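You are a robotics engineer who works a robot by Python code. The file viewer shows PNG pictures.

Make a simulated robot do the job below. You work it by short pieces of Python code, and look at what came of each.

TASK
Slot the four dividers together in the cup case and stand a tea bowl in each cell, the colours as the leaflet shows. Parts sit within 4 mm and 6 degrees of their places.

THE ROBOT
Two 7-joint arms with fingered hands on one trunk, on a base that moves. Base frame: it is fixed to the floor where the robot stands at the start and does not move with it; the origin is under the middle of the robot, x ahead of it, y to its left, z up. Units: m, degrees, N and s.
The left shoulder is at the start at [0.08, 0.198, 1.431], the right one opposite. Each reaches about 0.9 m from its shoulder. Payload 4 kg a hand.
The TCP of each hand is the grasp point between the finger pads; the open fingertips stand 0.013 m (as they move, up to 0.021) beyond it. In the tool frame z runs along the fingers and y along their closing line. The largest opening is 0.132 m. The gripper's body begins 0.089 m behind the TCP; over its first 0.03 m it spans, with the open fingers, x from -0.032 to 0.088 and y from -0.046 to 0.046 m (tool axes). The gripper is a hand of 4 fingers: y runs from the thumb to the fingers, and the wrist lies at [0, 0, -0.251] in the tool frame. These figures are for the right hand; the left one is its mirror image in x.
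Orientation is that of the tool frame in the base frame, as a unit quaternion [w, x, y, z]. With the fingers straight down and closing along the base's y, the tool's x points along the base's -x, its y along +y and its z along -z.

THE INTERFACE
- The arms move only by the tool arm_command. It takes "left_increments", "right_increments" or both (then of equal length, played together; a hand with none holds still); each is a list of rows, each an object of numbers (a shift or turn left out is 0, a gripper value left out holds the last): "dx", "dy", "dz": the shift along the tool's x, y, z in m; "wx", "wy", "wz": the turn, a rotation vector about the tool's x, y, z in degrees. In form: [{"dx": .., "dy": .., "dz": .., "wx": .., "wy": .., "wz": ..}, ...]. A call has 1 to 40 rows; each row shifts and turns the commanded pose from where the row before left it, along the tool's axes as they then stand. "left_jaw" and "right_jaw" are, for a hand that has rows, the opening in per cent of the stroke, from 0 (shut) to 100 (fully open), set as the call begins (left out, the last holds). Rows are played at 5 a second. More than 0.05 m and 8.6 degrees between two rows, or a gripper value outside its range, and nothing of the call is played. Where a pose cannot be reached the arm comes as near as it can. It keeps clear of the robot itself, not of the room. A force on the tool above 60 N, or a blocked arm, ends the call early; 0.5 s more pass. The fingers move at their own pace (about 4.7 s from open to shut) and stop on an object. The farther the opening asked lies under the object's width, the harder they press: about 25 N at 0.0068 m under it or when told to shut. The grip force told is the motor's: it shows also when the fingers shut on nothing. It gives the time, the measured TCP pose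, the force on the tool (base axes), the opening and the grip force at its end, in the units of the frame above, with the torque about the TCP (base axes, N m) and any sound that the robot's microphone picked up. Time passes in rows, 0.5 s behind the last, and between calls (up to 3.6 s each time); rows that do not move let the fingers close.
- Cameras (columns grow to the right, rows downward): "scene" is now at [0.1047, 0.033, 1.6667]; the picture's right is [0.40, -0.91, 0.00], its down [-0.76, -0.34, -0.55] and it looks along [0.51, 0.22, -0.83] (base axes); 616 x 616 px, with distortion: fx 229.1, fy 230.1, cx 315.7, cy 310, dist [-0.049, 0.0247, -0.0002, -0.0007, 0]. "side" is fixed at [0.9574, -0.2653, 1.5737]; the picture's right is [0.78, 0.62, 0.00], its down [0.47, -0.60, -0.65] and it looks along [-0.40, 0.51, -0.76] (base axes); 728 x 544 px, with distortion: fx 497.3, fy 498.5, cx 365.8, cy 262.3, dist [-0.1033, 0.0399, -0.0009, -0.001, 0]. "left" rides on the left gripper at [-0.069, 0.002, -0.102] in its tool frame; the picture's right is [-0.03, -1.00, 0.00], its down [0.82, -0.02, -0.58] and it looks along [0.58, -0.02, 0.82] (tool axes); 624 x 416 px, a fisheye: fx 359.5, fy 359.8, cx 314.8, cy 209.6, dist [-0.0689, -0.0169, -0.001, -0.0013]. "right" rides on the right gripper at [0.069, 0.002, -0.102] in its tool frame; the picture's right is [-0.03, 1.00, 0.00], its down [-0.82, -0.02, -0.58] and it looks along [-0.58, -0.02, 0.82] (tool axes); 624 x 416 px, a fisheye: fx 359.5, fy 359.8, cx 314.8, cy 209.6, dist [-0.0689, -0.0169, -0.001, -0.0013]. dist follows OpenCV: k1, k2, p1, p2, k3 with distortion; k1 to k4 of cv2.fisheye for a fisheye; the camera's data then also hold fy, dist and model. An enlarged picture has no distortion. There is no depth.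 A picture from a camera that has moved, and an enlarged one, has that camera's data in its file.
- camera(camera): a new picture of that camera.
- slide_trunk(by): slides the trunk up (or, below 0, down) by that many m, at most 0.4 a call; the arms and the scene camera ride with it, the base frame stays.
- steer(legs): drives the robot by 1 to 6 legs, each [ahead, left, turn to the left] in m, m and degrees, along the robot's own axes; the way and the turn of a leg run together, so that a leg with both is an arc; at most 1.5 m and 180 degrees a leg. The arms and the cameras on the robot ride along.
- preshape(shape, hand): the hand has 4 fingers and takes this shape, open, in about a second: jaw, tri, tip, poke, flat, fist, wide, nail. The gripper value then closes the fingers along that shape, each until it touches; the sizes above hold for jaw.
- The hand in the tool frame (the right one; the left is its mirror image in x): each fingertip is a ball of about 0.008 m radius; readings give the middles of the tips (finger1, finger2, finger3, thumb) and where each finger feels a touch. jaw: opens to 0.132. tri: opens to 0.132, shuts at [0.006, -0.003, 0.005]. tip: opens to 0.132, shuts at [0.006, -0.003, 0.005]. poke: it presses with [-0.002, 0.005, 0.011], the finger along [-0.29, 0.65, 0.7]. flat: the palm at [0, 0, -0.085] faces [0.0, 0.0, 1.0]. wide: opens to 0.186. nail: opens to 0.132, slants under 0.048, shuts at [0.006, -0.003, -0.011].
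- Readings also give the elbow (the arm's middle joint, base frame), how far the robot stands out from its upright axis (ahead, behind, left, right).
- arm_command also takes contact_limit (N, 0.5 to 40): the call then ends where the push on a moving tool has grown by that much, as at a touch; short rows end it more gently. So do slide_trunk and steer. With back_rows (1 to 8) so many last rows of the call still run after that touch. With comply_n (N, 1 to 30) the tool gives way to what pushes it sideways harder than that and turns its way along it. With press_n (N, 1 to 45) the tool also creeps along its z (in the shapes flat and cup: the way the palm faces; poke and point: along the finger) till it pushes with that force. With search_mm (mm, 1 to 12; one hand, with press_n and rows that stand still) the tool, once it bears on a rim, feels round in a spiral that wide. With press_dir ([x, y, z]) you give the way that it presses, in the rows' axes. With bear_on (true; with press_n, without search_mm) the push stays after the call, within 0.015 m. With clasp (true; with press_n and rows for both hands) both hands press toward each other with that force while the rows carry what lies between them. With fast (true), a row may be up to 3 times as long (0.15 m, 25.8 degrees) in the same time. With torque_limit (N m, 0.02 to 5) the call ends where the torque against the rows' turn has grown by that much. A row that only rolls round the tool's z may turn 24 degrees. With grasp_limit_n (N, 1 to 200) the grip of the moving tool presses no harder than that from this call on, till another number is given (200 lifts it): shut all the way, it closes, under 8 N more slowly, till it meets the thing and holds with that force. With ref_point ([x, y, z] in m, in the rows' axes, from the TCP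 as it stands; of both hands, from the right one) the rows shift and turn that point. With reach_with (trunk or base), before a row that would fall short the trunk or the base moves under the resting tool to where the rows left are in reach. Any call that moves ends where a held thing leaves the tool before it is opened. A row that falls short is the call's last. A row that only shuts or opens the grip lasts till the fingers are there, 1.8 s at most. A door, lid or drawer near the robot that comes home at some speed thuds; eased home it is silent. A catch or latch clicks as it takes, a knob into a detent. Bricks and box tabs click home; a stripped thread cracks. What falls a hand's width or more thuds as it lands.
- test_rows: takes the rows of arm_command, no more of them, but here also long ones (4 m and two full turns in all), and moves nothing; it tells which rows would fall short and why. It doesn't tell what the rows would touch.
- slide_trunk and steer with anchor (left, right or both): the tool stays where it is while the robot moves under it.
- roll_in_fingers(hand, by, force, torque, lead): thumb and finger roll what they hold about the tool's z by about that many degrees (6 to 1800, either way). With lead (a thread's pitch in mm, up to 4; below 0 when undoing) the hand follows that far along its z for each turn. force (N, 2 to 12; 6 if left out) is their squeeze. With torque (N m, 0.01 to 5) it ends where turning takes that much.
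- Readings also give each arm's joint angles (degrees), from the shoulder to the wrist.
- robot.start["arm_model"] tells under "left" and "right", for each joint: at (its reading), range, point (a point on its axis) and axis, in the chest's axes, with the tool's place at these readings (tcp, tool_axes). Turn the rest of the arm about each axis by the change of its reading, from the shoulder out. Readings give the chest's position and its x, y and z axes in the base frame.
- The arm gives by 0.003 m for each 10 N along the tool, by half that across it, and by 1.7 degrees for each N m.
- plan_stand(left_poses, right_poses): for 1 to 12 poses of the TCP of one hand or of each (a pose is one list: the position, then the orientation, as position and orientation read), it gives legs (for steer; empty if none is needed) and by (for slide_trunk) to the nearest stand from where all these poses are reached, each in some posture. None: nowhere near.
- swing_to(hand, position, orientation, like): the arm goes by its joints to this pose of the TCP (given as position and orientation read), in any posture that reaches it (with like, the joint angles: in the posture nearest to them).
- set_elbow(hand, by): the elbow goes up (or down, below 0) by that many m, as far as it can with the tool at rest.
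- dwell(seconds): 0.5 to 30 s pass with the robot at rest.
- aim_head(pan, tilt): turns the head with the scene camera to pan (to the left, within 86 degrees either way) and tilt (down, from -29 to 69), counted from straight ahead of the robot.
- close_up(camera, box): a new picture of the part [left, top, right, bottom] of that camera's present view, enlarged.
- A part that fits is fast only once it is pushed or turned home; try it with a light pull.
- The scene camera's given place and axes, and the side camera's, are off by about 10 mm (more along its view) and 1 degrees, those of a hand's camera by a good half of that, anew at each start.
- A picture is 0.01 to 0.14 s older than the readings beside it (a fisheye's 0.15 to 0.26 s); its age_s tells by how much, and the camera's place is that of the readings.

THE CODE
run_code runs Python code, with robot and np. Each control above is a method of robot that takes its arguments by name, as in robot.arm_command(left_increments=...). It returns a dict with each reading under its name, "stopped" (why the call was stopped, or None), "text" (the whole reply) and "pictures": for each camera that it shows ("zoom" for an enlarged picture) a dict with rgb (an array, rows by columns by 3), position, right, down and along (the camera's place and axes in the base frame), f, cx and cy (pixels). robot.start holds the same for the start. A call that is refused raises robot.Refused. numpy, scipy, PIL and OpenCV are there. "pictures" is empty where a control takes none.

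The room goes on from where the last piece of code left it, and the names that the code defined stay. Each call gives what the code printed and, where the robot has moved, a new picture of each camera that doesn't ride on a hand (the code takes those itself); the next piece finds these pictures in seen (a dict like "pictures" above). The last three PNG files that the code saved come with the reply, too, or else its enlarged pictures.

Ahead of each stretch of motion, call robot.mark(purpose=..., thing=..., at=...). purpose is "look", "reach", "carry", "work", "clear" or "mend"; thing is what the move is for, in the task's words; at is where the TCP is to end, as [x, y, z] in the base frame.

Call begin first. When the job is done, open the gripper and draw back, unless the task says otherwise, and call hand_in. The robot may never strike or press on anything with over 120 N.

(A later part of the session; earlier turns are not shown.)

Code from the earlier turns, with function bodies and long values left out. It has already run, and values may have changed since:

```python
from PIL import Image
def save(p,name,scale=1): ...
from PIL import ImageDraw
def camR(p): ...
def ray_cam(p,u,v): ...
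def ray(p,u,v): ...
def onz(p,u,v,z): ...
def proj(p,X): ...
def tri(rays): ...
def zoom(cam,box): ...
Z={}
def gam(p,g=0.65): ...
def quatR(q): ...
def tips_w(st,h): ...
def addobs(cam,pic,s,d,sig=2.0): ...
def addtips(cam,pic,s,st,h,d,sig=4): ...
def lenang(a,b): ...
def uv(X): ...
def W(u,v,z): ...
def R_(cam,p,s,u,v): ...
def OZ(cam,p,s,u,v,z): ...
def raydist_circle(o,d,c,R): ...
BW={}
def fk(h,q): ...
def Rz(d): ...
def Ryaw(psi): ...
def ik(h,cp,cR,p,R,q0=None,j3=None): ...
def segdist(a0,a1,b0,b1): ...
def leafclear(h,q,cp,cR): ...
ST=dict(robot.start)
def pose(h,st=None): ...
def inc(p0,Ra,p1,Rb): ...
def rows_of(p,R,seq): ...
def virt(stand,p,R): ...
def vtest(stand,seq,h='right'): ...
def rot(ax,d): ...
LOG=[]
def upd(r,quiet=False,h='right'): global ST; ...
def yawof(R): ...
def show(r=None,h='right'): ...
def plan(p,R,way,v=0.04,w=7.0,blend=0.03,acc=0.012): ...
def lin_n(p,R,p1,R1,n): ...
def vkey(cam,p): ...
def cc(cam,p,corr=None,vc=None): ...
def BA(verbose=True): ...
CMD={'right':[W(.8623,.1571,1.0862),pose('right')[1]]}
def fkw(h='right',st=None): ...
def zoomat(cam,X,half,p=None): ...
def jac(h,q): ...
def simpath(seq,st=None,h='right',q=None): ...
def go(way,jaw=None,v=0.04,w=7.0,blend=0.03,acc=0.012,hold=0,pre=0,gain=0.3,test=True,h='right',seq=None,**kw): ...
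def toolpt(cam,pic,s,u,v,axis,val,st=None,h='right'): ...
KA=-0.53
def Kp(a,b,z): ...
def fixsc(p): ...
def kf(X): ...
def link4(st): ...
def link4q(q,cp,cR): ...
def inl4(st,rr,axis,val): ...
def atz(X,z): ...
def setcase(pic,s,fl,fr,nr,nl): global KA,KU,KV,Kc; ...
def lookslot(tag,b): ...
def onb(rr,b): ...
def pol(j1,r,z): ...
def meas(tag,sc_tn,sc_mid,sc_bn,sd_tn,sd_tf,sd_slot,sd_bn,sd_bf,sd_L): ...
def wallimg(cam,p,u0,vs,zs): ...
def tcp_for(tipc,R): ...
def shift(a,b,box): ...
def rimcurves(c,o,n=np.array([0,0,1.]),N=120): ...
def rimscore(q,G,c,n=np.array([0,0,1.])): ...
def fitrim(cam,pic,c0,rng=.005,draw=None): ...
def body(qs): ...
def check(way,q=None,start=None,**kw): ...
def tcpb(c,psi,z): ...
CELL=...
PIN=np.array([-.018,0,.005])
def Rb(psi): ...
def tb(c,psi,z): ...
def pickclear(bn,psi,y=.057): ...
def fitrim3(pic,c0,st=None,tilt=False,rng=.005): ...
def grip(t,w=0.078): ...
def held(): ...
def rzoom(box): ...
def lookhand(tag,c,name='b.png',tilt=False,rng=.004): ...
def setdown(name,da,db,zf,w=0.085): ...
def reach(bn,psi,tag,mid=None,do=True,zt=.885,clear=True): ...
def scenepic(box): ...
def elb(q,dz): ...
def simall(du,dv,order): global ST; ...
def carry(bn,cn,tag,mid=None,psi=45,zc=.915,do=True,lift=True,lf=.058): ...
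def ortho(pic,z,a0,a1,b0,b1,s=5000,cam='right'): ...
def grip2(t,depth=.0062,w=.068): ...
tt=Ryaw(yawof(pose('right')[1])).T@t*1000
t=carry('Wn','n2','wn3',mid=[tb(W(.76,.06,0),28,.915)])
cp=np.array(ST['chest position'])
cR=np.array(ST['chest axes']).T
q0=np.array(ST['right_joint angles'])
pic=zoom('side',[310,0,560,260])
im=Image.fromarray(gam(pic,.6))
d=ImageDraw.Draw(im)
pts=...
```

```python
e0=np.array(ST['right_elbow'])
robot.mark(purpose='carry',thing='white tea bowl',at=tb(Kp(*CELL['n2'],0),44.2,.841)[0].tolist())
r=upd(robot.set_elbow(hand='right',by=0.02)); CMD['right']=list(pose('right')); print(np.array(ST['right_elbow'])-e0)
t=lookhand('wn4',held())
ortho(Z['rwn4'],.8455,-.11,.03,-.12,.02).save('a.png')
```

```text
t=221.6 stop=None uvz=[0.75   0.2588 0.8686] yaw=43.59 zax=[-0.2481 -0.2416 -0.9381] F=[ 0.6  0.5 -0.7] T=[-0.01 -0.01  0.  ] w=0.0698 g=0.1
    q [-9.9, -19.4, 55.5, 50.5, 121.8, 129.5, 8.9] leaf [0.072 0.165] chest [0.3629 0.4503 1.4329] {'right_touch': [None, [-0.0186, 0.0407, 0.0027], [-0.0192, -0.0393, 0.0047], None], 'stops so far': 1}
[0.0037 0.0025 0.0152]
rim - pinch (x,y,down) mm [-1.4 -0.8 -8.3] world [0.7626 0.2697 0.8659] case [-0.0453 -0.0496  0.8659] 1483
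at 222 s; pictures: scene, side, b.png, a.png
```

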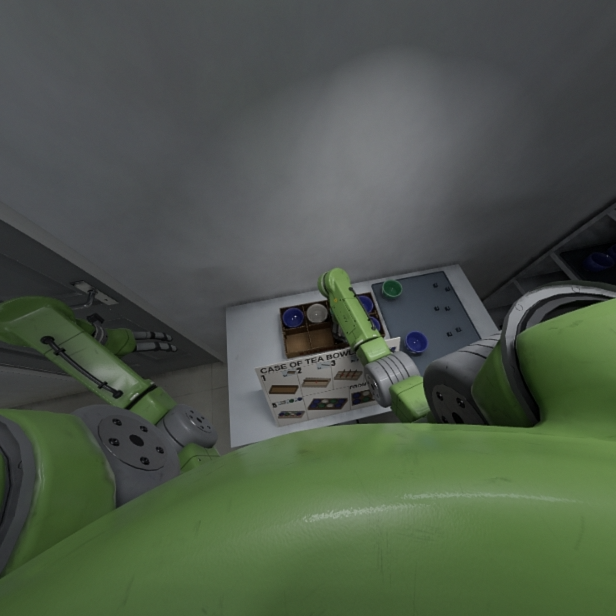

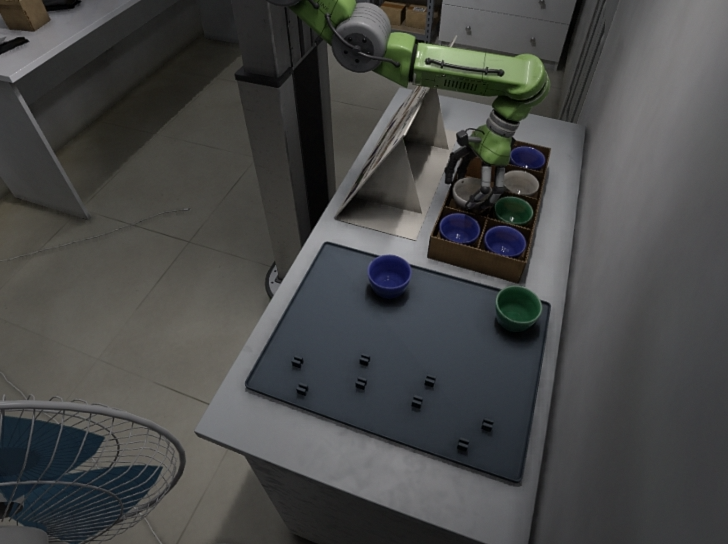

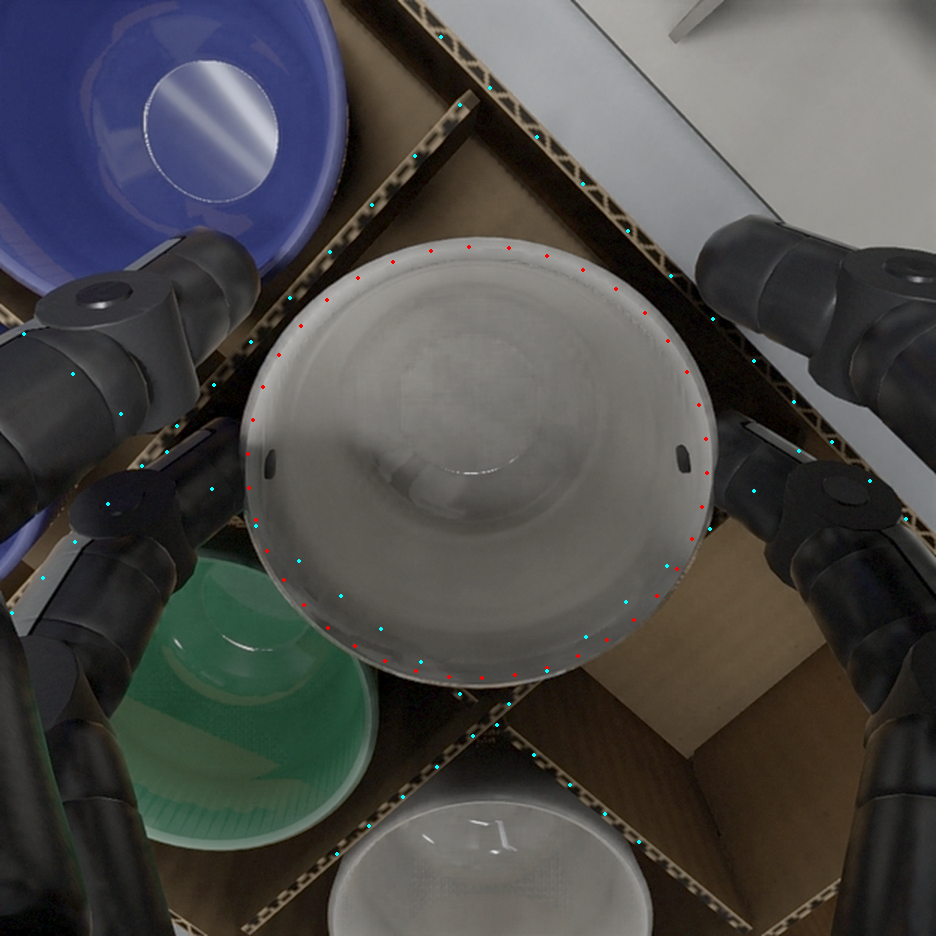

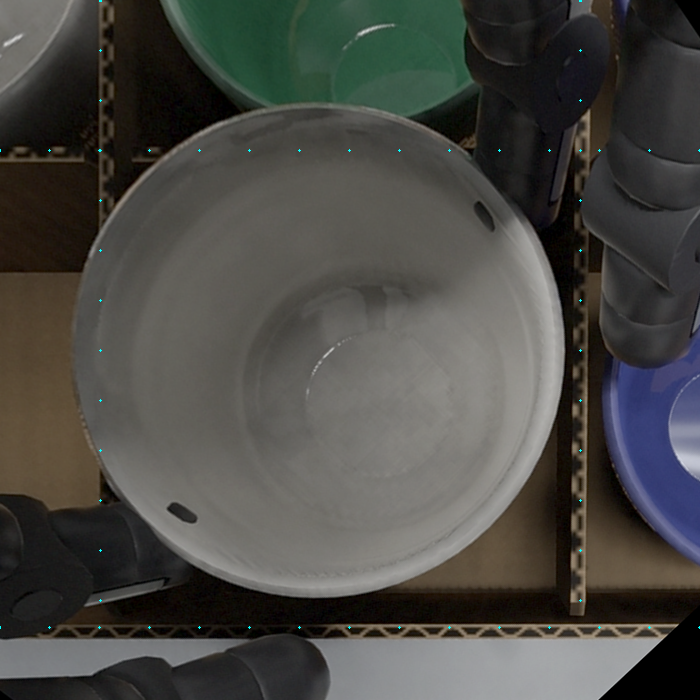

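```python
setdown('white',-0.0029,0.0012,0.8412,w=0.087)
t=lookhand('wn5',Kp(*CELL['n2'],.8406))
ortho(Z['rwn5'],.8455,-.11,.03,-.12,.02).save('a.png')
reach('Gl',80,'x',do=False);
```

```text
t=223.0 stop=None uvz=[0.7469 0.2616 0.8534] yaw=43.59 zax=[-0.2481 -0.2416 -0.9381] F=[ 0.5 -0.3 -1. ] T=[-0.03  0.04  0.02] w=0.0698 g=0.1
    q [-10.4, -18.0, 52.0, 50.6, 123.9, 126.6, 11.7] leaf [0.061 0.161] chest [0.3631 0.4503 1.4329] {'right_touch': [None, [-0.0193, 0.041, 0.0035], [-0.0188, -0.0401, 0.0038], None], "right joints allow a turn about the tool's z of": [170.0, -200.0], 'stops so far': 1}
    rows 5 meas-cmd mm [-0.2  1.6  1.3] deg [-0.  0. -0.]
pinch [-0.05   -0.0473  0.8425]
t=227.2 stop=None uvz=[0.7469 0.2617 0.8538] yaw=43.58 zax=[-0.2462 -0.2412 -0.9387] F=[ 0.3  0.1 -0.5] T=[ 0.05 -0.02  0.03] w=0.0858 g=0.1
    q [-10.4, -18.1, 52.1, 50.7, 123.9, 126.6, 11.6] leaf [0.062 0.161] chest [0.3629 0.4504 1.4329] {'left_mean force': [0.0, -0.06, -0.06], 'right_mean force': [0.02, -0.13, -1.03], "right joints allow a turn about the tool's z of": [170.0, -200.0], 'stops so far': 1}
    rows 1 meas-cmd mm [-0.1  1.2  1.3] deg [ 0.02 -0.11  0.01]
[[0.017, 0.051, 0.0043], [-0.0185, 0.0509, 0.0055], [-0.0181, -0.0519, 0.0059], [0.0186, -0.0512, 0.0051]]
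rim - pinch (x,y,down) mm [-1.3 -0.9  1.6] world [0.7594 0.2724 0.8413] case [-0.0484 -0.0469  0.8413] 1477
min [-10. -23.  27.  25. 118.  87. -33.] max [ 18.  22.  61.  51. 134. 133.  10.] end [ 18.  22.  27.  25. 134.  87. -28.] body 0.046 leaf [0.066 0.144] n 13
  pickclear 0.07 True
at 227 s; pictures: scene, side, b.png, a.png
```

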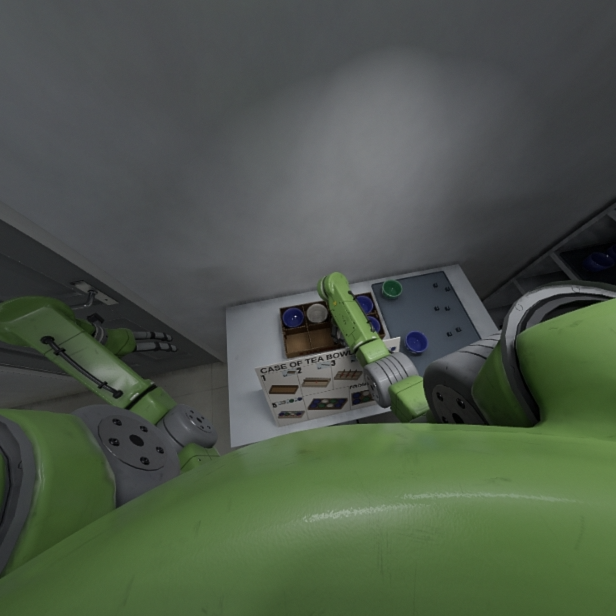

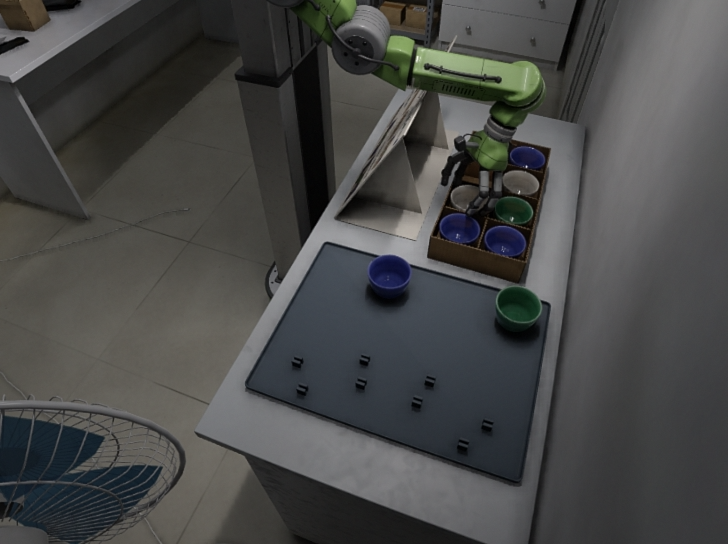

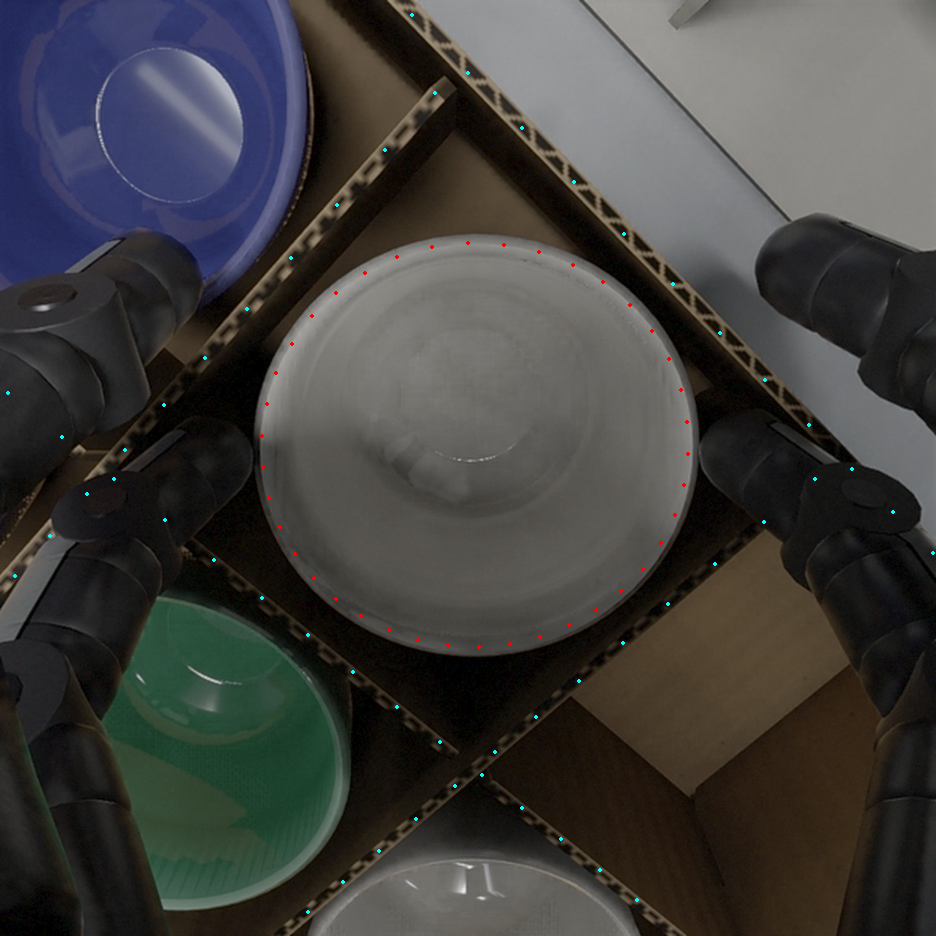

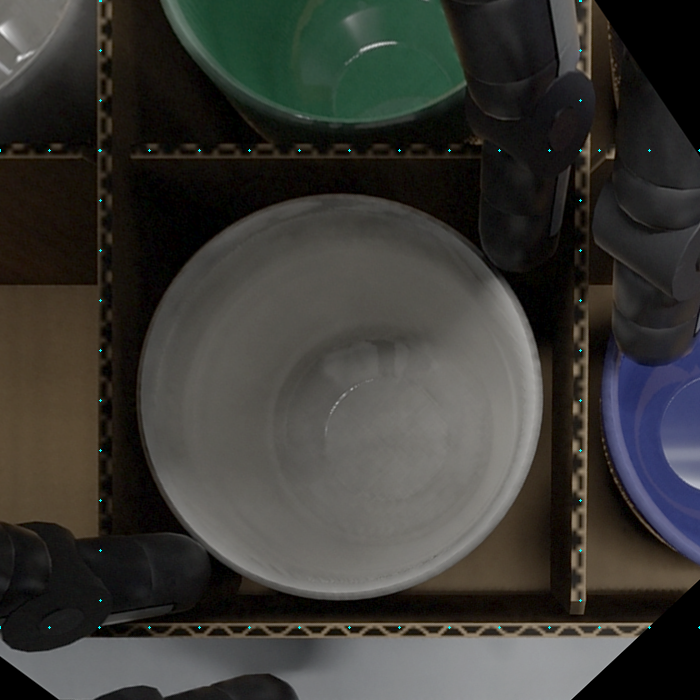

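```python
t=reach('Gl',85,'gl1')
carry('Gl','n3','x',do=False)
```

```text
min [-10. -23.  30.  26. 118.  86. -37.] max [ 19.  20.  61.  51. 135. 133.  10.] end [ 19.  20.  30.  26. 135.  86. -32.] body 0.046 leaf [0.066 0.144] n 13
  pickclear 0.0755 True
t=228.1 stop=None uvz=[0.7464 0.2602 0.8747] yaw=43.56 zax=[-0.2425 -0.2405 -0.9399] F=[-0.1 -0.1  0. ] T=[-0.    0.02 -0.04] w=0.0855 g=0.0
    q [-10.3, -20.8, 56.7, 51.6, 120.9, 131.1, 8.0] leaf [0.075 0.169] chest [0.3618 0.4499 1.4328] {"right joints allow a turn about the tool's z of": [180.0, -190.0], 'stops so far': 1}
    rows 3 meas-cmd mm [-0.6 -0.6 -0.1] deg [ 0.06 -0.25  0.02]
t=231.0 stop=stopped in row 13 (left hand): the arm was blocked (arm near the robot's body); the commanded pose is now the measured one uvz=[0.9008 0.0157 0.8807] yaw=84.38 zax=[-0.0465 -0.3335 -0.9416] F=[0.1 0.5 1. ] T=[-0.02  0.01 -0.03] w=0.0943 g=0.0
    q [18.5, 14.2, 39.3, 28.1, 132.2, 93.9, -37.3] leaf [0.135 0.153] chest [0.3636 0.4503 1.432 ] {"right joints allow a turn about the tool's z of": [210.0, -140.0], 'stops so far': 2, 'stopped in row 13 (left hand)': "the arm was blocked (arm near the robot's body); the commanded pose is now the measured one"}
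    rows 14 meas-cmd mm [-3.4  4.  34. ] deg [ 0.41  0.7  -0.89]
Traceback (most recent call last):
  File "code94", line 1, in <module>
    t=reach('Gl',85,'gl1')
  File "code63", line 13, in reach
    r=go(way,jaw=0.098,blend=.02,acc=.008,gain=.5); assert not r['stopped']
                                                           ^^^^^^^^^^^^^^^^
AssertionError
at 231 s; pictures: scene, side
```

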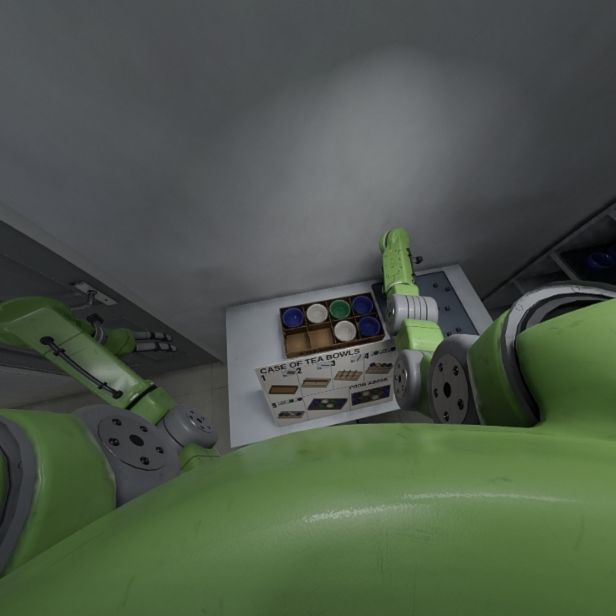

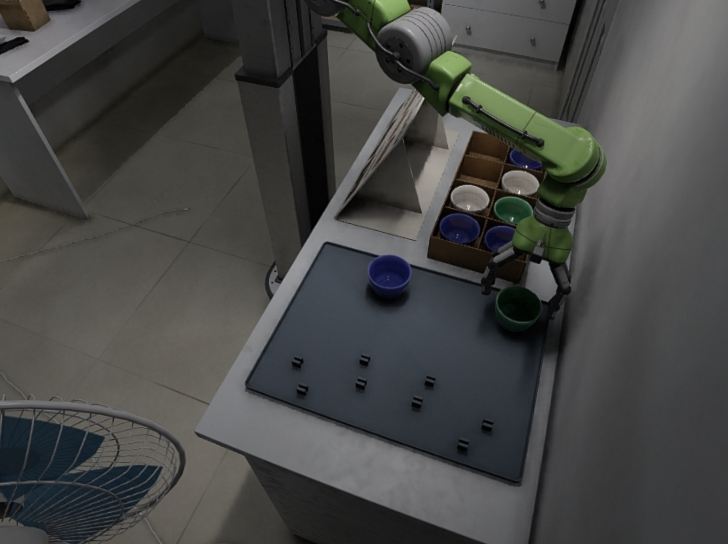

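```python
print(ST['text'])
for s in LOG[::6]+LOG[-4:]:
    print(s['clock'],s['left_joint angles'],uv(np.array(s['left_position'])),s['left_ft_force'],s['chest position'][2])
for s in LOG:
    if s['stopped']: print(s['clock'],s['stopped'],s['left_joint angles'],s['right_joint angles'])
```

```text
clock: 231.0
left_position: [0.3953, 1.0368, 1.0892]
left_orientation: [-0.001, -0.371, 0.929, 0.0]
left_ft_force: [-0.2, -0.3, 0.1]
left_wrist_torque: [0.0, -0.02, 0.02]
left_width: 0.1318
left_grip_force: 0.1
left_shape: jaw
left_fingertips: [[-0.0179, 0.0742, 0.0039], [0.0179, 0.0737, 0.006], [0.0181, -0.074, 0.0049], [-0.0182, -0.0736, 0.0051]]
left_joint angles: [39.4, -41.8, 95.2, 63.2, 69.5, -158.8, 145.1]
left_elbow: [0.2373, 0.7914, 1.2347]
right_position: [0.8508, 0.2963, 0.8807]
right_orientation: [0.112, 0.768, -0.617, 0.129]
right_ft_force: [-0.1, 0.5, 1.0]
right_wrist_torque: [-0.02, 0.0, -0.03]
right_width: 0.0943
right_grip_force: 0.0
right_shape: jaw
right_fingertips: [[0.0181, 0.0569, 0.0039], [-0.0184, 0.0573, 0.0062], [-0.0177, -0.0562, 0.006], [0.018, -0.0571, 0.005]]
right_joint angles: [18.5, 14.2, 39.3, 28.1, 132.2, 93.9, -37.3]
right_elbow: [0.5394, 0.3806, 1.202]
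right joints allow a turn about the tool's z of: [210.0, -140.0]
trunk travel left (down, up): [-0.842, -0.002]
robot x, y, heading: [0.2017, 0.5372, 18.6]
stands out: [0.616, 0.275, 0.496, 0.484]
chest position: [0.2048, 0.5413, 1.432]
chest axes: [[0.9484, 0.3171, -0.0014], [-0.3171, 0.9484, -0.0003], [0.0013, 0.0007, 1.0]]
head pan, tilt: [-12.1, 63.9]
stops so far: 2
stopped in row 13 (left hand): the arm was blocked (arm near the robot's body); the commanded pose is now the measured one
2.5 [39.3, -40.1, 92.1, 65.4, 72.2, -161.7, 147.9] [0.4498 0.2827 1.0861] [-0.3, 0.9, 0.1] 1.433
16.1 [39.3, -40.5, 93.3, 64.5, 71.4, -160.9, 147.2] [0.7487 0.6746 1.0866] [0.0, -0.4, 0.0] 1.4322
40.8 [39.3, -40.5, 92.8, 64.9, 71.2, -160.7, 146.9] [0.7492 0.6766 1.0852] [-0.6, 0.1, 0.4] 1.4334
57.0 [39.2, -40.6, 93.6, 64.2, 71.5, -160.9, 147.3] [0.7482 0.6764 1.0884] [0.2, 0.2, -0.1] 1.4322
79.5 [39.3, -40.7, 93.7, 64.3, 71.5, -161.0, 147.2] [0.7494 0.6752 1.0895] [0.4, -0.8, -0.3] 1.4336
96.5 [39.2, -40.8, 94.5, 63.7, 71.8, -161.3, 147.6] [0.7489 0.6755 1.0884] [-0.1, 0.4, -0.1] 1.4295
105.6 [39.2, -41.5, 96.3, 62.5, 71.4, -160.8, 147.2] [0.7486 0.6752 1.0886] [-0.6, 0.9, -0.3] 1.4266
114.5 [39.3, -41.6, 96.3, 62.5, 71.4, -160.8, 147.1] [0.7487 0.6751 1.0887] [0.4, -0.2, -0.1] 1.4266
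131.1 [39.3, -41.4, 95.4, 63.2, 71.1, -160.5, 146.8] [0.7494 0.6754 1.0896] [-0.1, 0.1, -0.6] 1.4308
150.7 [39.3, -41.1, 94.3, 63.8, 70.7, -160.1, 146.4] [0.7481 0.6755 1.0887] [-0.8, 0.4, 0.8] 1.4333
166.9 [39.3, -41.1, 94.3, 63.9, 70.7, -160.1, 146.4] [0.6989 0.8611 1.0892] [-0.2, 0.7, -0.2] 1.433
187.6 [39.4, -41.2, 94.3, 64.0, 70.7, -160.1, 146.4] [0.6984 0.8608 1.0879] [0.2, 0.3, -0.4] 1.4336
204.4 [39.3, -41.0, 94.2, 63.8, 70.7, -160.1, 146.4] [0.6987 0.8605 1.0899] [0.1, 0.2, 0.1] 1.4329
221.6 [39.3, -41.6, 95.1, 63.0, 69.4, -158.7, 145.2] [0.6999 0.8617 1.089 ] [-0.8, -0.3, 0.6] 1.4329
223.0 [39.3, -41.6, 95.1, 63.0, 69.4, -158.7, 145.2] [0.7    0.8617 1.089 ] [-0.2, -1.1, 0.9] 1.4329
227.2 [39.3, -41.5, 95.1, 63.0, 69.4, -158.7, 145.2] [0.7    0.8617 1.0889] [0.5, 0.5, -0.5] 1.4329
228.1 [39.3, -41.5, 95.1, 63.0, 69.4, -158.7, 145.2] [0.6998 0.8618 1.089 ] [-0.1, -0.2, -0.2] 1.4328
231.0 [39.4, -41.8, 95.2, 63.2, 69.5, -158.8, 145.1] [0.6994 0.8615 1.0892] [-0.2, -0.3, 0.1] 1.432
25.4 stopped in row 17 (right hand): the force on the tool changed by as much as was asked; the commanded pose now lies on the row's line, as far along as the tool got [39.3, -40.4, 92.8, 64.8, 71.2, -160.7, 147.0] [-38.2, -7.0, 40.0, 52.9, 147.3, 103.9, 6.0]
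45.6 stopped in row 14 (right hand): the force on the tool changed by as much as was asked; the commanded pose now lies on the row's line, as far along as the tool got [39.3, -40.4, 92.7, 64.9, 71.3, -160.7, 147.0] [-38.0, -12.4, 54.9, 41.0, 149.0, 100.7, 97.6]
67.8 stopped in row 17 (right hand): the force on the tool changed by as much as was asked; the commanded pose now lies on the row's line, as far along as the tool got [39.2, -40.8, 93.7, 64.3, 71.5, -161.0, 147.3] [-47.9, 12.9, 26.8, 42.1, 149.9, 98.1, 108.4]
96.5 stopped in row 8 (right hand): the arm was blocked (arm near the robot's body); the commanded pose is now the measured one [39.2, -40.8, 94.5, 63.7, 71.8, -161.3, 147.6] [3.0, -48.8, 81.9, 53.0, 148.2, 103.7, 54.5]
231.0 stopped in row 13 (left hand): the arm was blocked (arm near the robot's body); the commanded pose is now the measured one [39.4, -41.8, 95.2, 63.2, 69.5, -158.8, 145.1] [18.5, 14.2, 39.3, 28.1, 132.2, 93.9, -37.3]
at 231 s; pictures: none, as the robot has not moved
```

```python
robot.mark(purpose='mend',thing='parked left arm',at=list(ST['left_position']))
r=upd(robot.set_elbow(hand='left',by=-0.025)); print(r['stopped'],ST['left_joint angles'],ST['left_elbow'])
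CMD['right']=list(pose('right'))
t=lookhand('gl1',BW['Gl'])
```

```text
t=231.4 stop=None uvz=[0.9017 0.0148 0.8801] yaw=84.38 zax=[-0.0465 -0.3335 -0.9416] F=[ 0.1 -0.8 -0.7] T=[-0.03 -0.01 -0.04] w=0.0943 g=0.0
    q [18.4, 14.2, 39.2, 28.1, 132.2, 93.9, -37.2] leaf [0.135 0.154] chest [0.3637 0.4491 1.4333] {'left hand out of reach, approached as far as the arm can': 'row 1', 'stops so far': 2}
None [39.3, -41.7, 95.2, 63.1, 69.5, -158.8, 145.2] [0.2373, 0.7914, 1.2347]
rim - pinch (x,y,down) mm [ 4.3 -3.8 26.6] world [0.9065 0.0253 0.8427] case [ 0.1021 -0.2919  0.8427] 1414
at 231 s; pictures: scene, side, b.png
```

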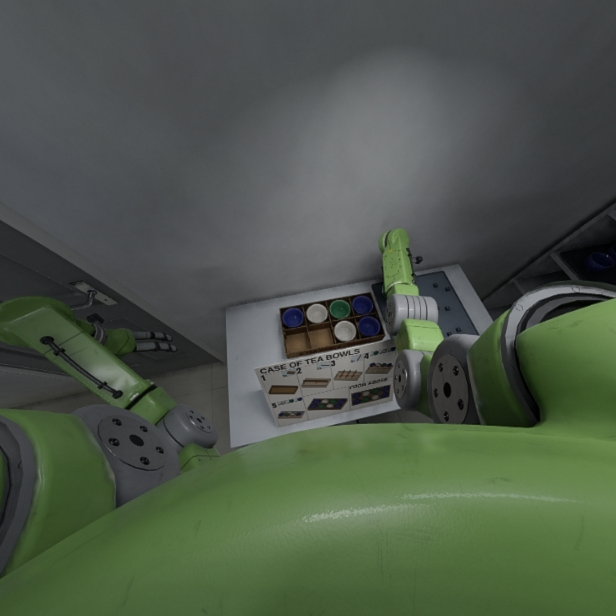

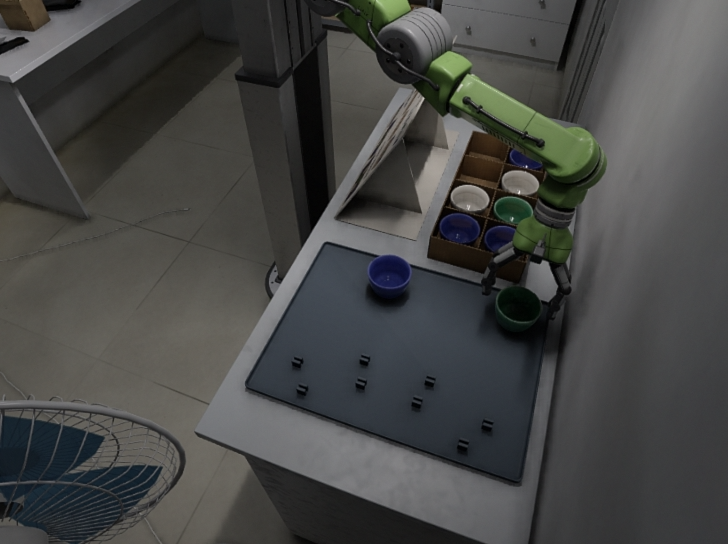

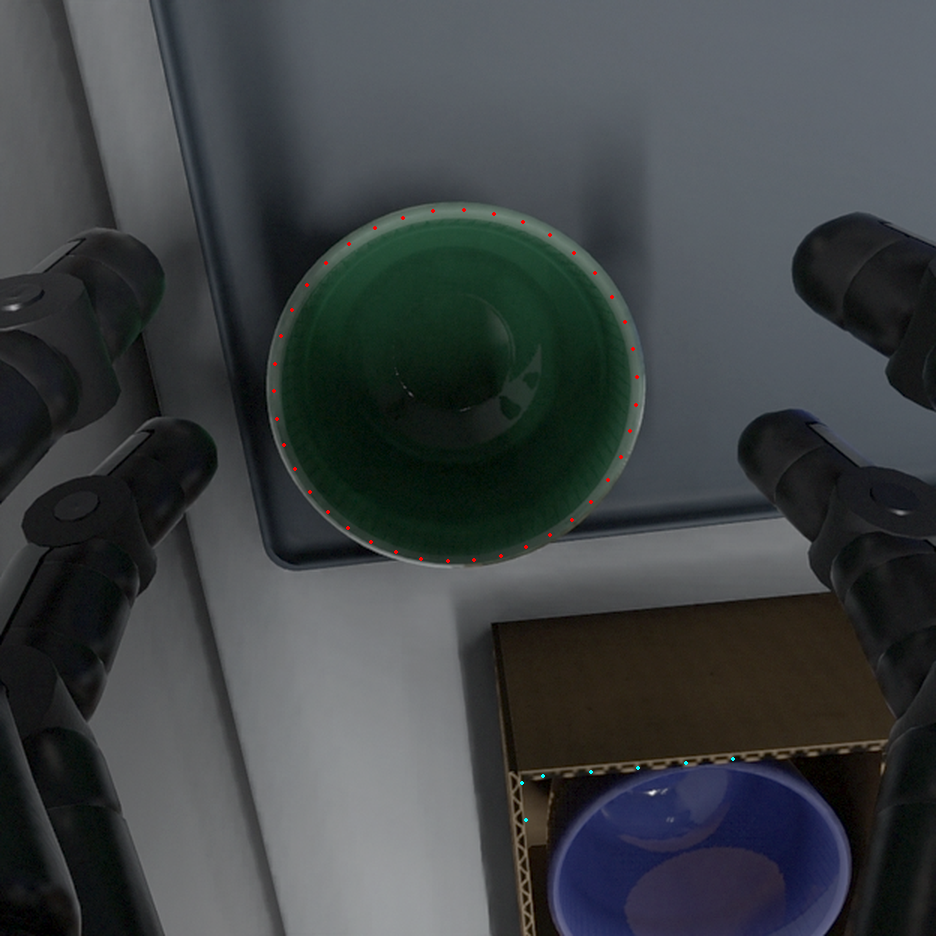

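```python
print([l for l in r['text'].split('\n') if not l.startswith(('left_','right_'))])
pl,Rl=pose('left'); CMD['left']=[pl,Rl]
for d in ([0,0,0],[.03,.02,-.02],[.03,.025,0],[0,0,-.04],[.04,0,0]):
    seq=plan(pl,Rl,[(pl+W(*d),Rl)],acc=.006) if any(d) else [(pl,Rl)]*2
    print(d,robot.test_rows(left_increments=rows_of(pl,Rl,seq))['text'][:400], simpath(seq,h='left')[-1].round(1))
p,R=CMD['right']; seq=plan(p,R,[tb(BW['Gl'],85,.8358)],acc=.006)
print(robot.test_rows(right_increments=rows_of(p,R,seq))['text'][:400])
```

```text
['clock: 231.4', 'left hand out of reach, approached as far as the arm can: row 1', 'trunk travel left (down, up): [-0.842, -0.002]', 'robot x, y, heading: [0.2017, 0.5372, 18.6]', 'stands out: [0.617, 0.275, 0.495, 0.484]', 'chest position: [0.2052, 0.5402, 1.4333]', 'chest axes: [[0.9484, 0.3171, -0.0022], [-0.3171, 0.9484, 0.0003], [0.0022, 0.0004, 1.0]]', 'head pan, tilt: [-12.1, 63.9]', 'stops so far: 2']
[0, 0, 0] every row is in reach
left fingertips at the last pose, as now bent (base frame): [[0.357, 1.102, 1.084], [0.331, 1.077, 1.084], [0.433, 0.97, 1.084], [0.459, 0.995, 1.084]] [  39.3  -40.9   94.6   62.9   69.3 -158.6  145. ]
[0.03, 0.02, -0.02] every row is in reach
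left fingertips at the last pose, as now bent (base frame): [[0.379, 1.131, 1.064], [0.353, 1.106, 1.064], [0.455, 0.998, 1.064], [0.481, 1.023, 1.064]] [  38.8  -28.3   84.7   58.8   65.7 -154.6  142. ]
[0.03, 0.025, 0] every row is in reach
left fingertips at the last pose, as now bent (base frame): [[0.377, 1.135, 1.084], [0.351, 1.11, 1.084], [0.453, 1.003, 1.084], [0.479, 1.028, 1.084]] [  39.3  -28.4   90.    54.5   68.3 -157.5  144. ]
[0, 0, -0.04] every row is in reach
left fingertips at the last pose, as now bent (base frame): [[0.357, 1.102, 1.044], [0.331, 1.077, 1.044], [0.433, 0.97, 1.044], [0.459, 0.995, 1.044]] [  39.3  -37.1   82.2   69.3   64.  -152.5  139.7]
[0.04, 0, 0] every row is in reach
left fingertips at the last pose, as now bent (base frame): [[0.395, 1.115, 1.084], [0.369, 1.09, 1.084], [0.471, 0.983, 1.084], [0.497, 1.007, 1.084]] [  35.3  -31.1   91.8   55.3   67.7 -156.8  147.4]
every row is in reach
right fingertips at the last pose, as now bent (base frame): [[0.803, 0.263, 0.851], [0.796, 0.296, 0.838], [0.906, 0.322, 0.838], [0.914, 0.289, 0.851]]
at 231 s; pictures: scene, side
```

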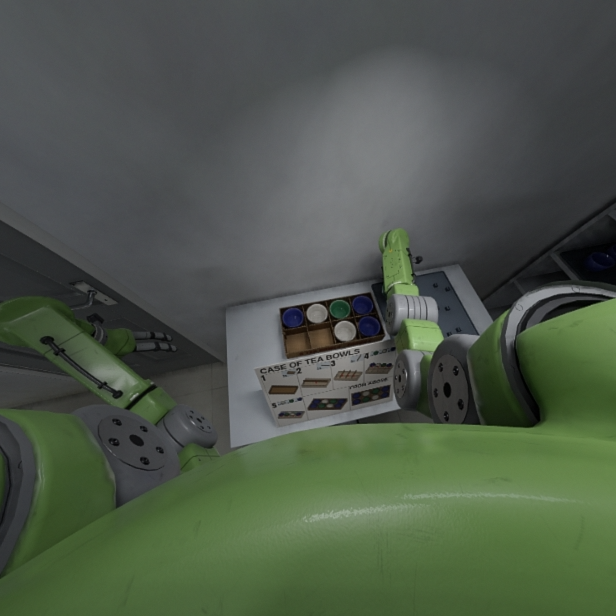

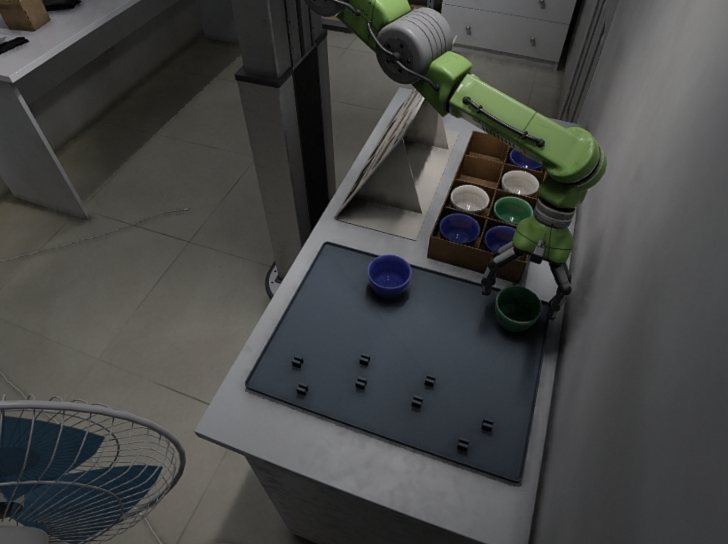

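```python
p,R=CMD['right']; BW['Gl']=atz(W(.906,.0262,0),BW['Gl'][2])
seq=plan(p,R,[tb(BW['Gl'],85,.858),tb(BW['Gl'],85,.8358)],acc=.006,blend=.006); n=len(seq)
s=np.array([np.linalg.norm(a-p) for a,_ in seq]); s/=s[-1]
sl=[(pl+W(.022,.015,-.012)*k,Rl) for k in s]
robot.mark(purpose='reach',thing='green tea bowl',at=seq[-1][0].tolist())
r=go([],seq=seq,jaw=.098,gain=.5,left_increments=rows_of(pl,Rl,sl)); print(ST['left_joint angles'])
t=lookhand('gl2',BW['Gl']); carry('Gl','n3','x',do=False)
```

```text
t=233.5 stop=None uvz=[0.9039 0.013  0.8487] yaw=85.15 zax=[-0.0286 -0.3355 -0.9416] F=[ 0.4  0.2 -0.5] T=[0.   0.01 0.02] w=0.0943 g=0.0
    q [18.6, 18.7, 31.4, 26.2, 134.8, 86.3, -33.1] leaf [0.127 0.149] chest [0.3635 0.4496 1.4333] {"left joints allow a turn about the tool's z of": [320.0, -30.0], "right joints allow a turn about the tool's z of": [210.0, -140.0], 'stops so far': 2}
    rows 5 meas-cmd mm [-0.8  2.   2. ] deg [ 0.32 -0.02  0.15]
[39.1, -32.5, 89.5, 58.7, 66.8, -155.7, 142.7]
rim - pinch (x,y,down) mm [ 1.9 -0.4 -4.7] world [0.9054 0.0263 0.8426] case [ 0.101  -0.2909  0.8426] 1389
min [-24. -17.  33.  27. 114.  87. -41.] max [ 19.  18.  64.  48. 134. 144.  23.] end [-24.  -8.  45.  48. 126. 129.  23.] body 0.073 leaf [0.062 0.143] n 17
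min [-24. -17.  33.  27. 114.  87. -41.] max [ 19.  18.  65.  48. 134. 144.  20.] end [-24. -10.  49.  48. 124. 133.  20.] body 0.07 leaf [0.072 0.148] n 16
at 234 s; pictures: scene, side, b.png
```

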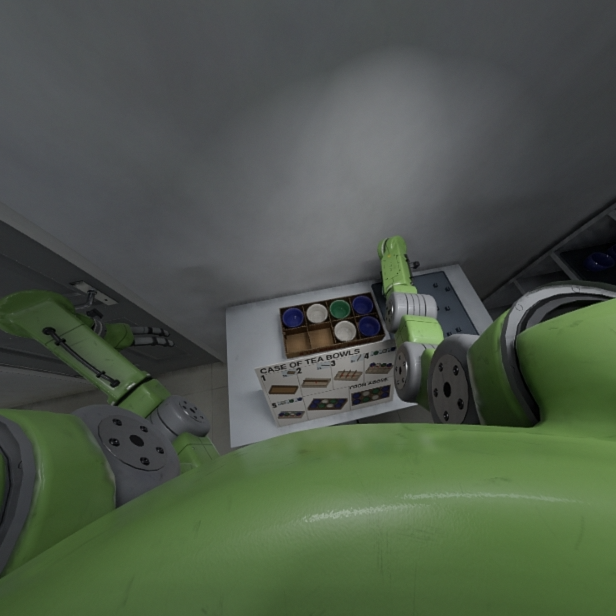

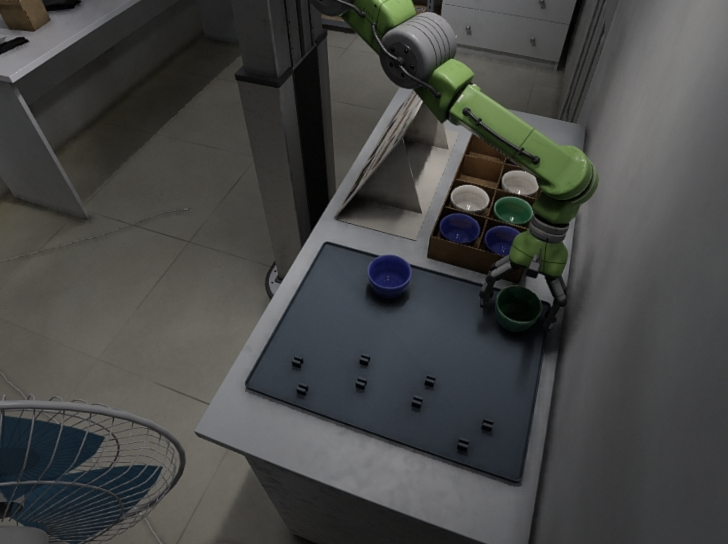

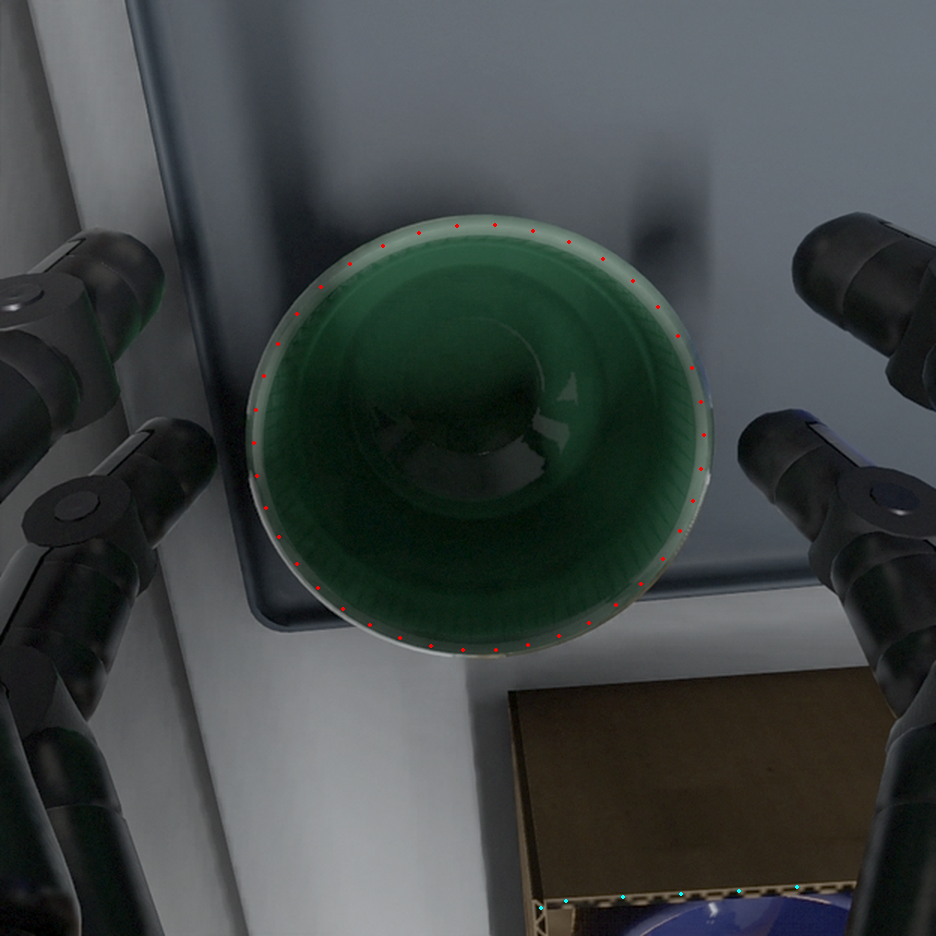

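```python
r=grip2(t); t=lookhand('gl3',held(),name='a.png')
tt=Ryaw(yawof(pose('right')[1])).T@t*1000
assert not r['stopped'] and abs(tt[0])<1.8 and tt[2]<-4.8 and ST['right_touch'][1] and ST['right_touch'][2] and ST['right_width']<.072
t=carry('Gl','n3','gl4'); print(CELL['n3'])
ortho(Z['rgl4'],.8455,-.11,.03,-.024,.116).save('a.png')
save(gam(zoom('side',[310,0,560,260]),.6),'c.png',1.0)
```

```text
t=236.3 stop=None uvz=[0.9033 0.01   0.8485] yaw=85.15 zax=[-0.0286 -0.3355 -0.9416] F=[-0.  -0.4 -2.3] T=[ 0.03  0.03 -0.01] w=0.0702 g=0.1
    q [18.9, 18.5, 31.4, 26.4, 134.9, 86.1, -33.2] leaf [0.126 0.148] chest [0.3636 0.4493 1.4333] {'left_mean force': [0.08, 0.19, -0.12], 'right_mean force': [0.09, -0.07, -0.72], 'right_touch': [None, [-0.018, 0.0396, 0.0048], [-0.0182, -0.0401, 0.0043], None], "right joints allow a turn about the tool's z of": [210.0, -140.0], 'stops so far': 2}
    rows 8 meas-cmd mm [-0.7 -0.5  2. ] deg [ 0.1  -0.01  0.05]
[None, [-0.018, 0.0396, 0.0048], [-0.0182, -0.0401, 0.0043], None] [[0.0182, 0.0418, 0.0053], [-0.0177, 0.0452, 0.0049], [-0.0179, -0.0451, 0.0047], [0.0177, -0.0422, 0.0048]]
rim - pinch (x,y,down) mm [-0.  -0.6 -6.1] world [0.9052 0.0252 0.8438] case [ 0.1008 -0.2921  0.8438] 1325
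min [-24. -17.  32.  27. 114.  87. -41.] max [ 19.  18.  64.  48. 134. 144.  23.] end [-24.  -8.  45.  48. 126. 129.  23.] body 0.064 leaf [0.062 0.142] n 17
min [-24. -17.  33.  27. 114.  87. -41.] max [ 19.  18.  64.  48. 134. 144.  20.] end [-24. -10.  49.  48. 124. 134.  20.] body 0.07 leaf [0.072 0.148] n 16
t=242.1 stop=None uvz=[0.7512 0.357  0.8689] yaw=44.30 zax=[-0.2453 -0.2408 -0.9391] F=[ 0.7 -0.  -1.4] T=[-0.01  0.   -0.03] w=0.0695 g=0.1
    q [-23.7, -10.7, 48.8, 48.8, 123.1, 133.9, 19.2] leaf [0.072 0.149] chest [0.3637 0.4501 1.4339] {'right_touch': [None, [-0.0181, 0.04, 0.0042], [-0.0179, -0.0408, 0.0044], None], "right joints allow a turn about the tool's z of": [160.0, -200.0], 'stops so far': 2}
    rows 25 meas-cmd mm [0.6 0.3 0. ] deg [-0.11  0.04  0.12]
rim - pinch (x,y,down) mm [-0.1 -0.9 -6.5] world [0.7627 0.3671 0.8645] case [-0.0465  0.0478  0.8645] 1555
(-0.0477, 0.048)
at 242 s; pictures: scene, side, b.png, a.png, c.png
```

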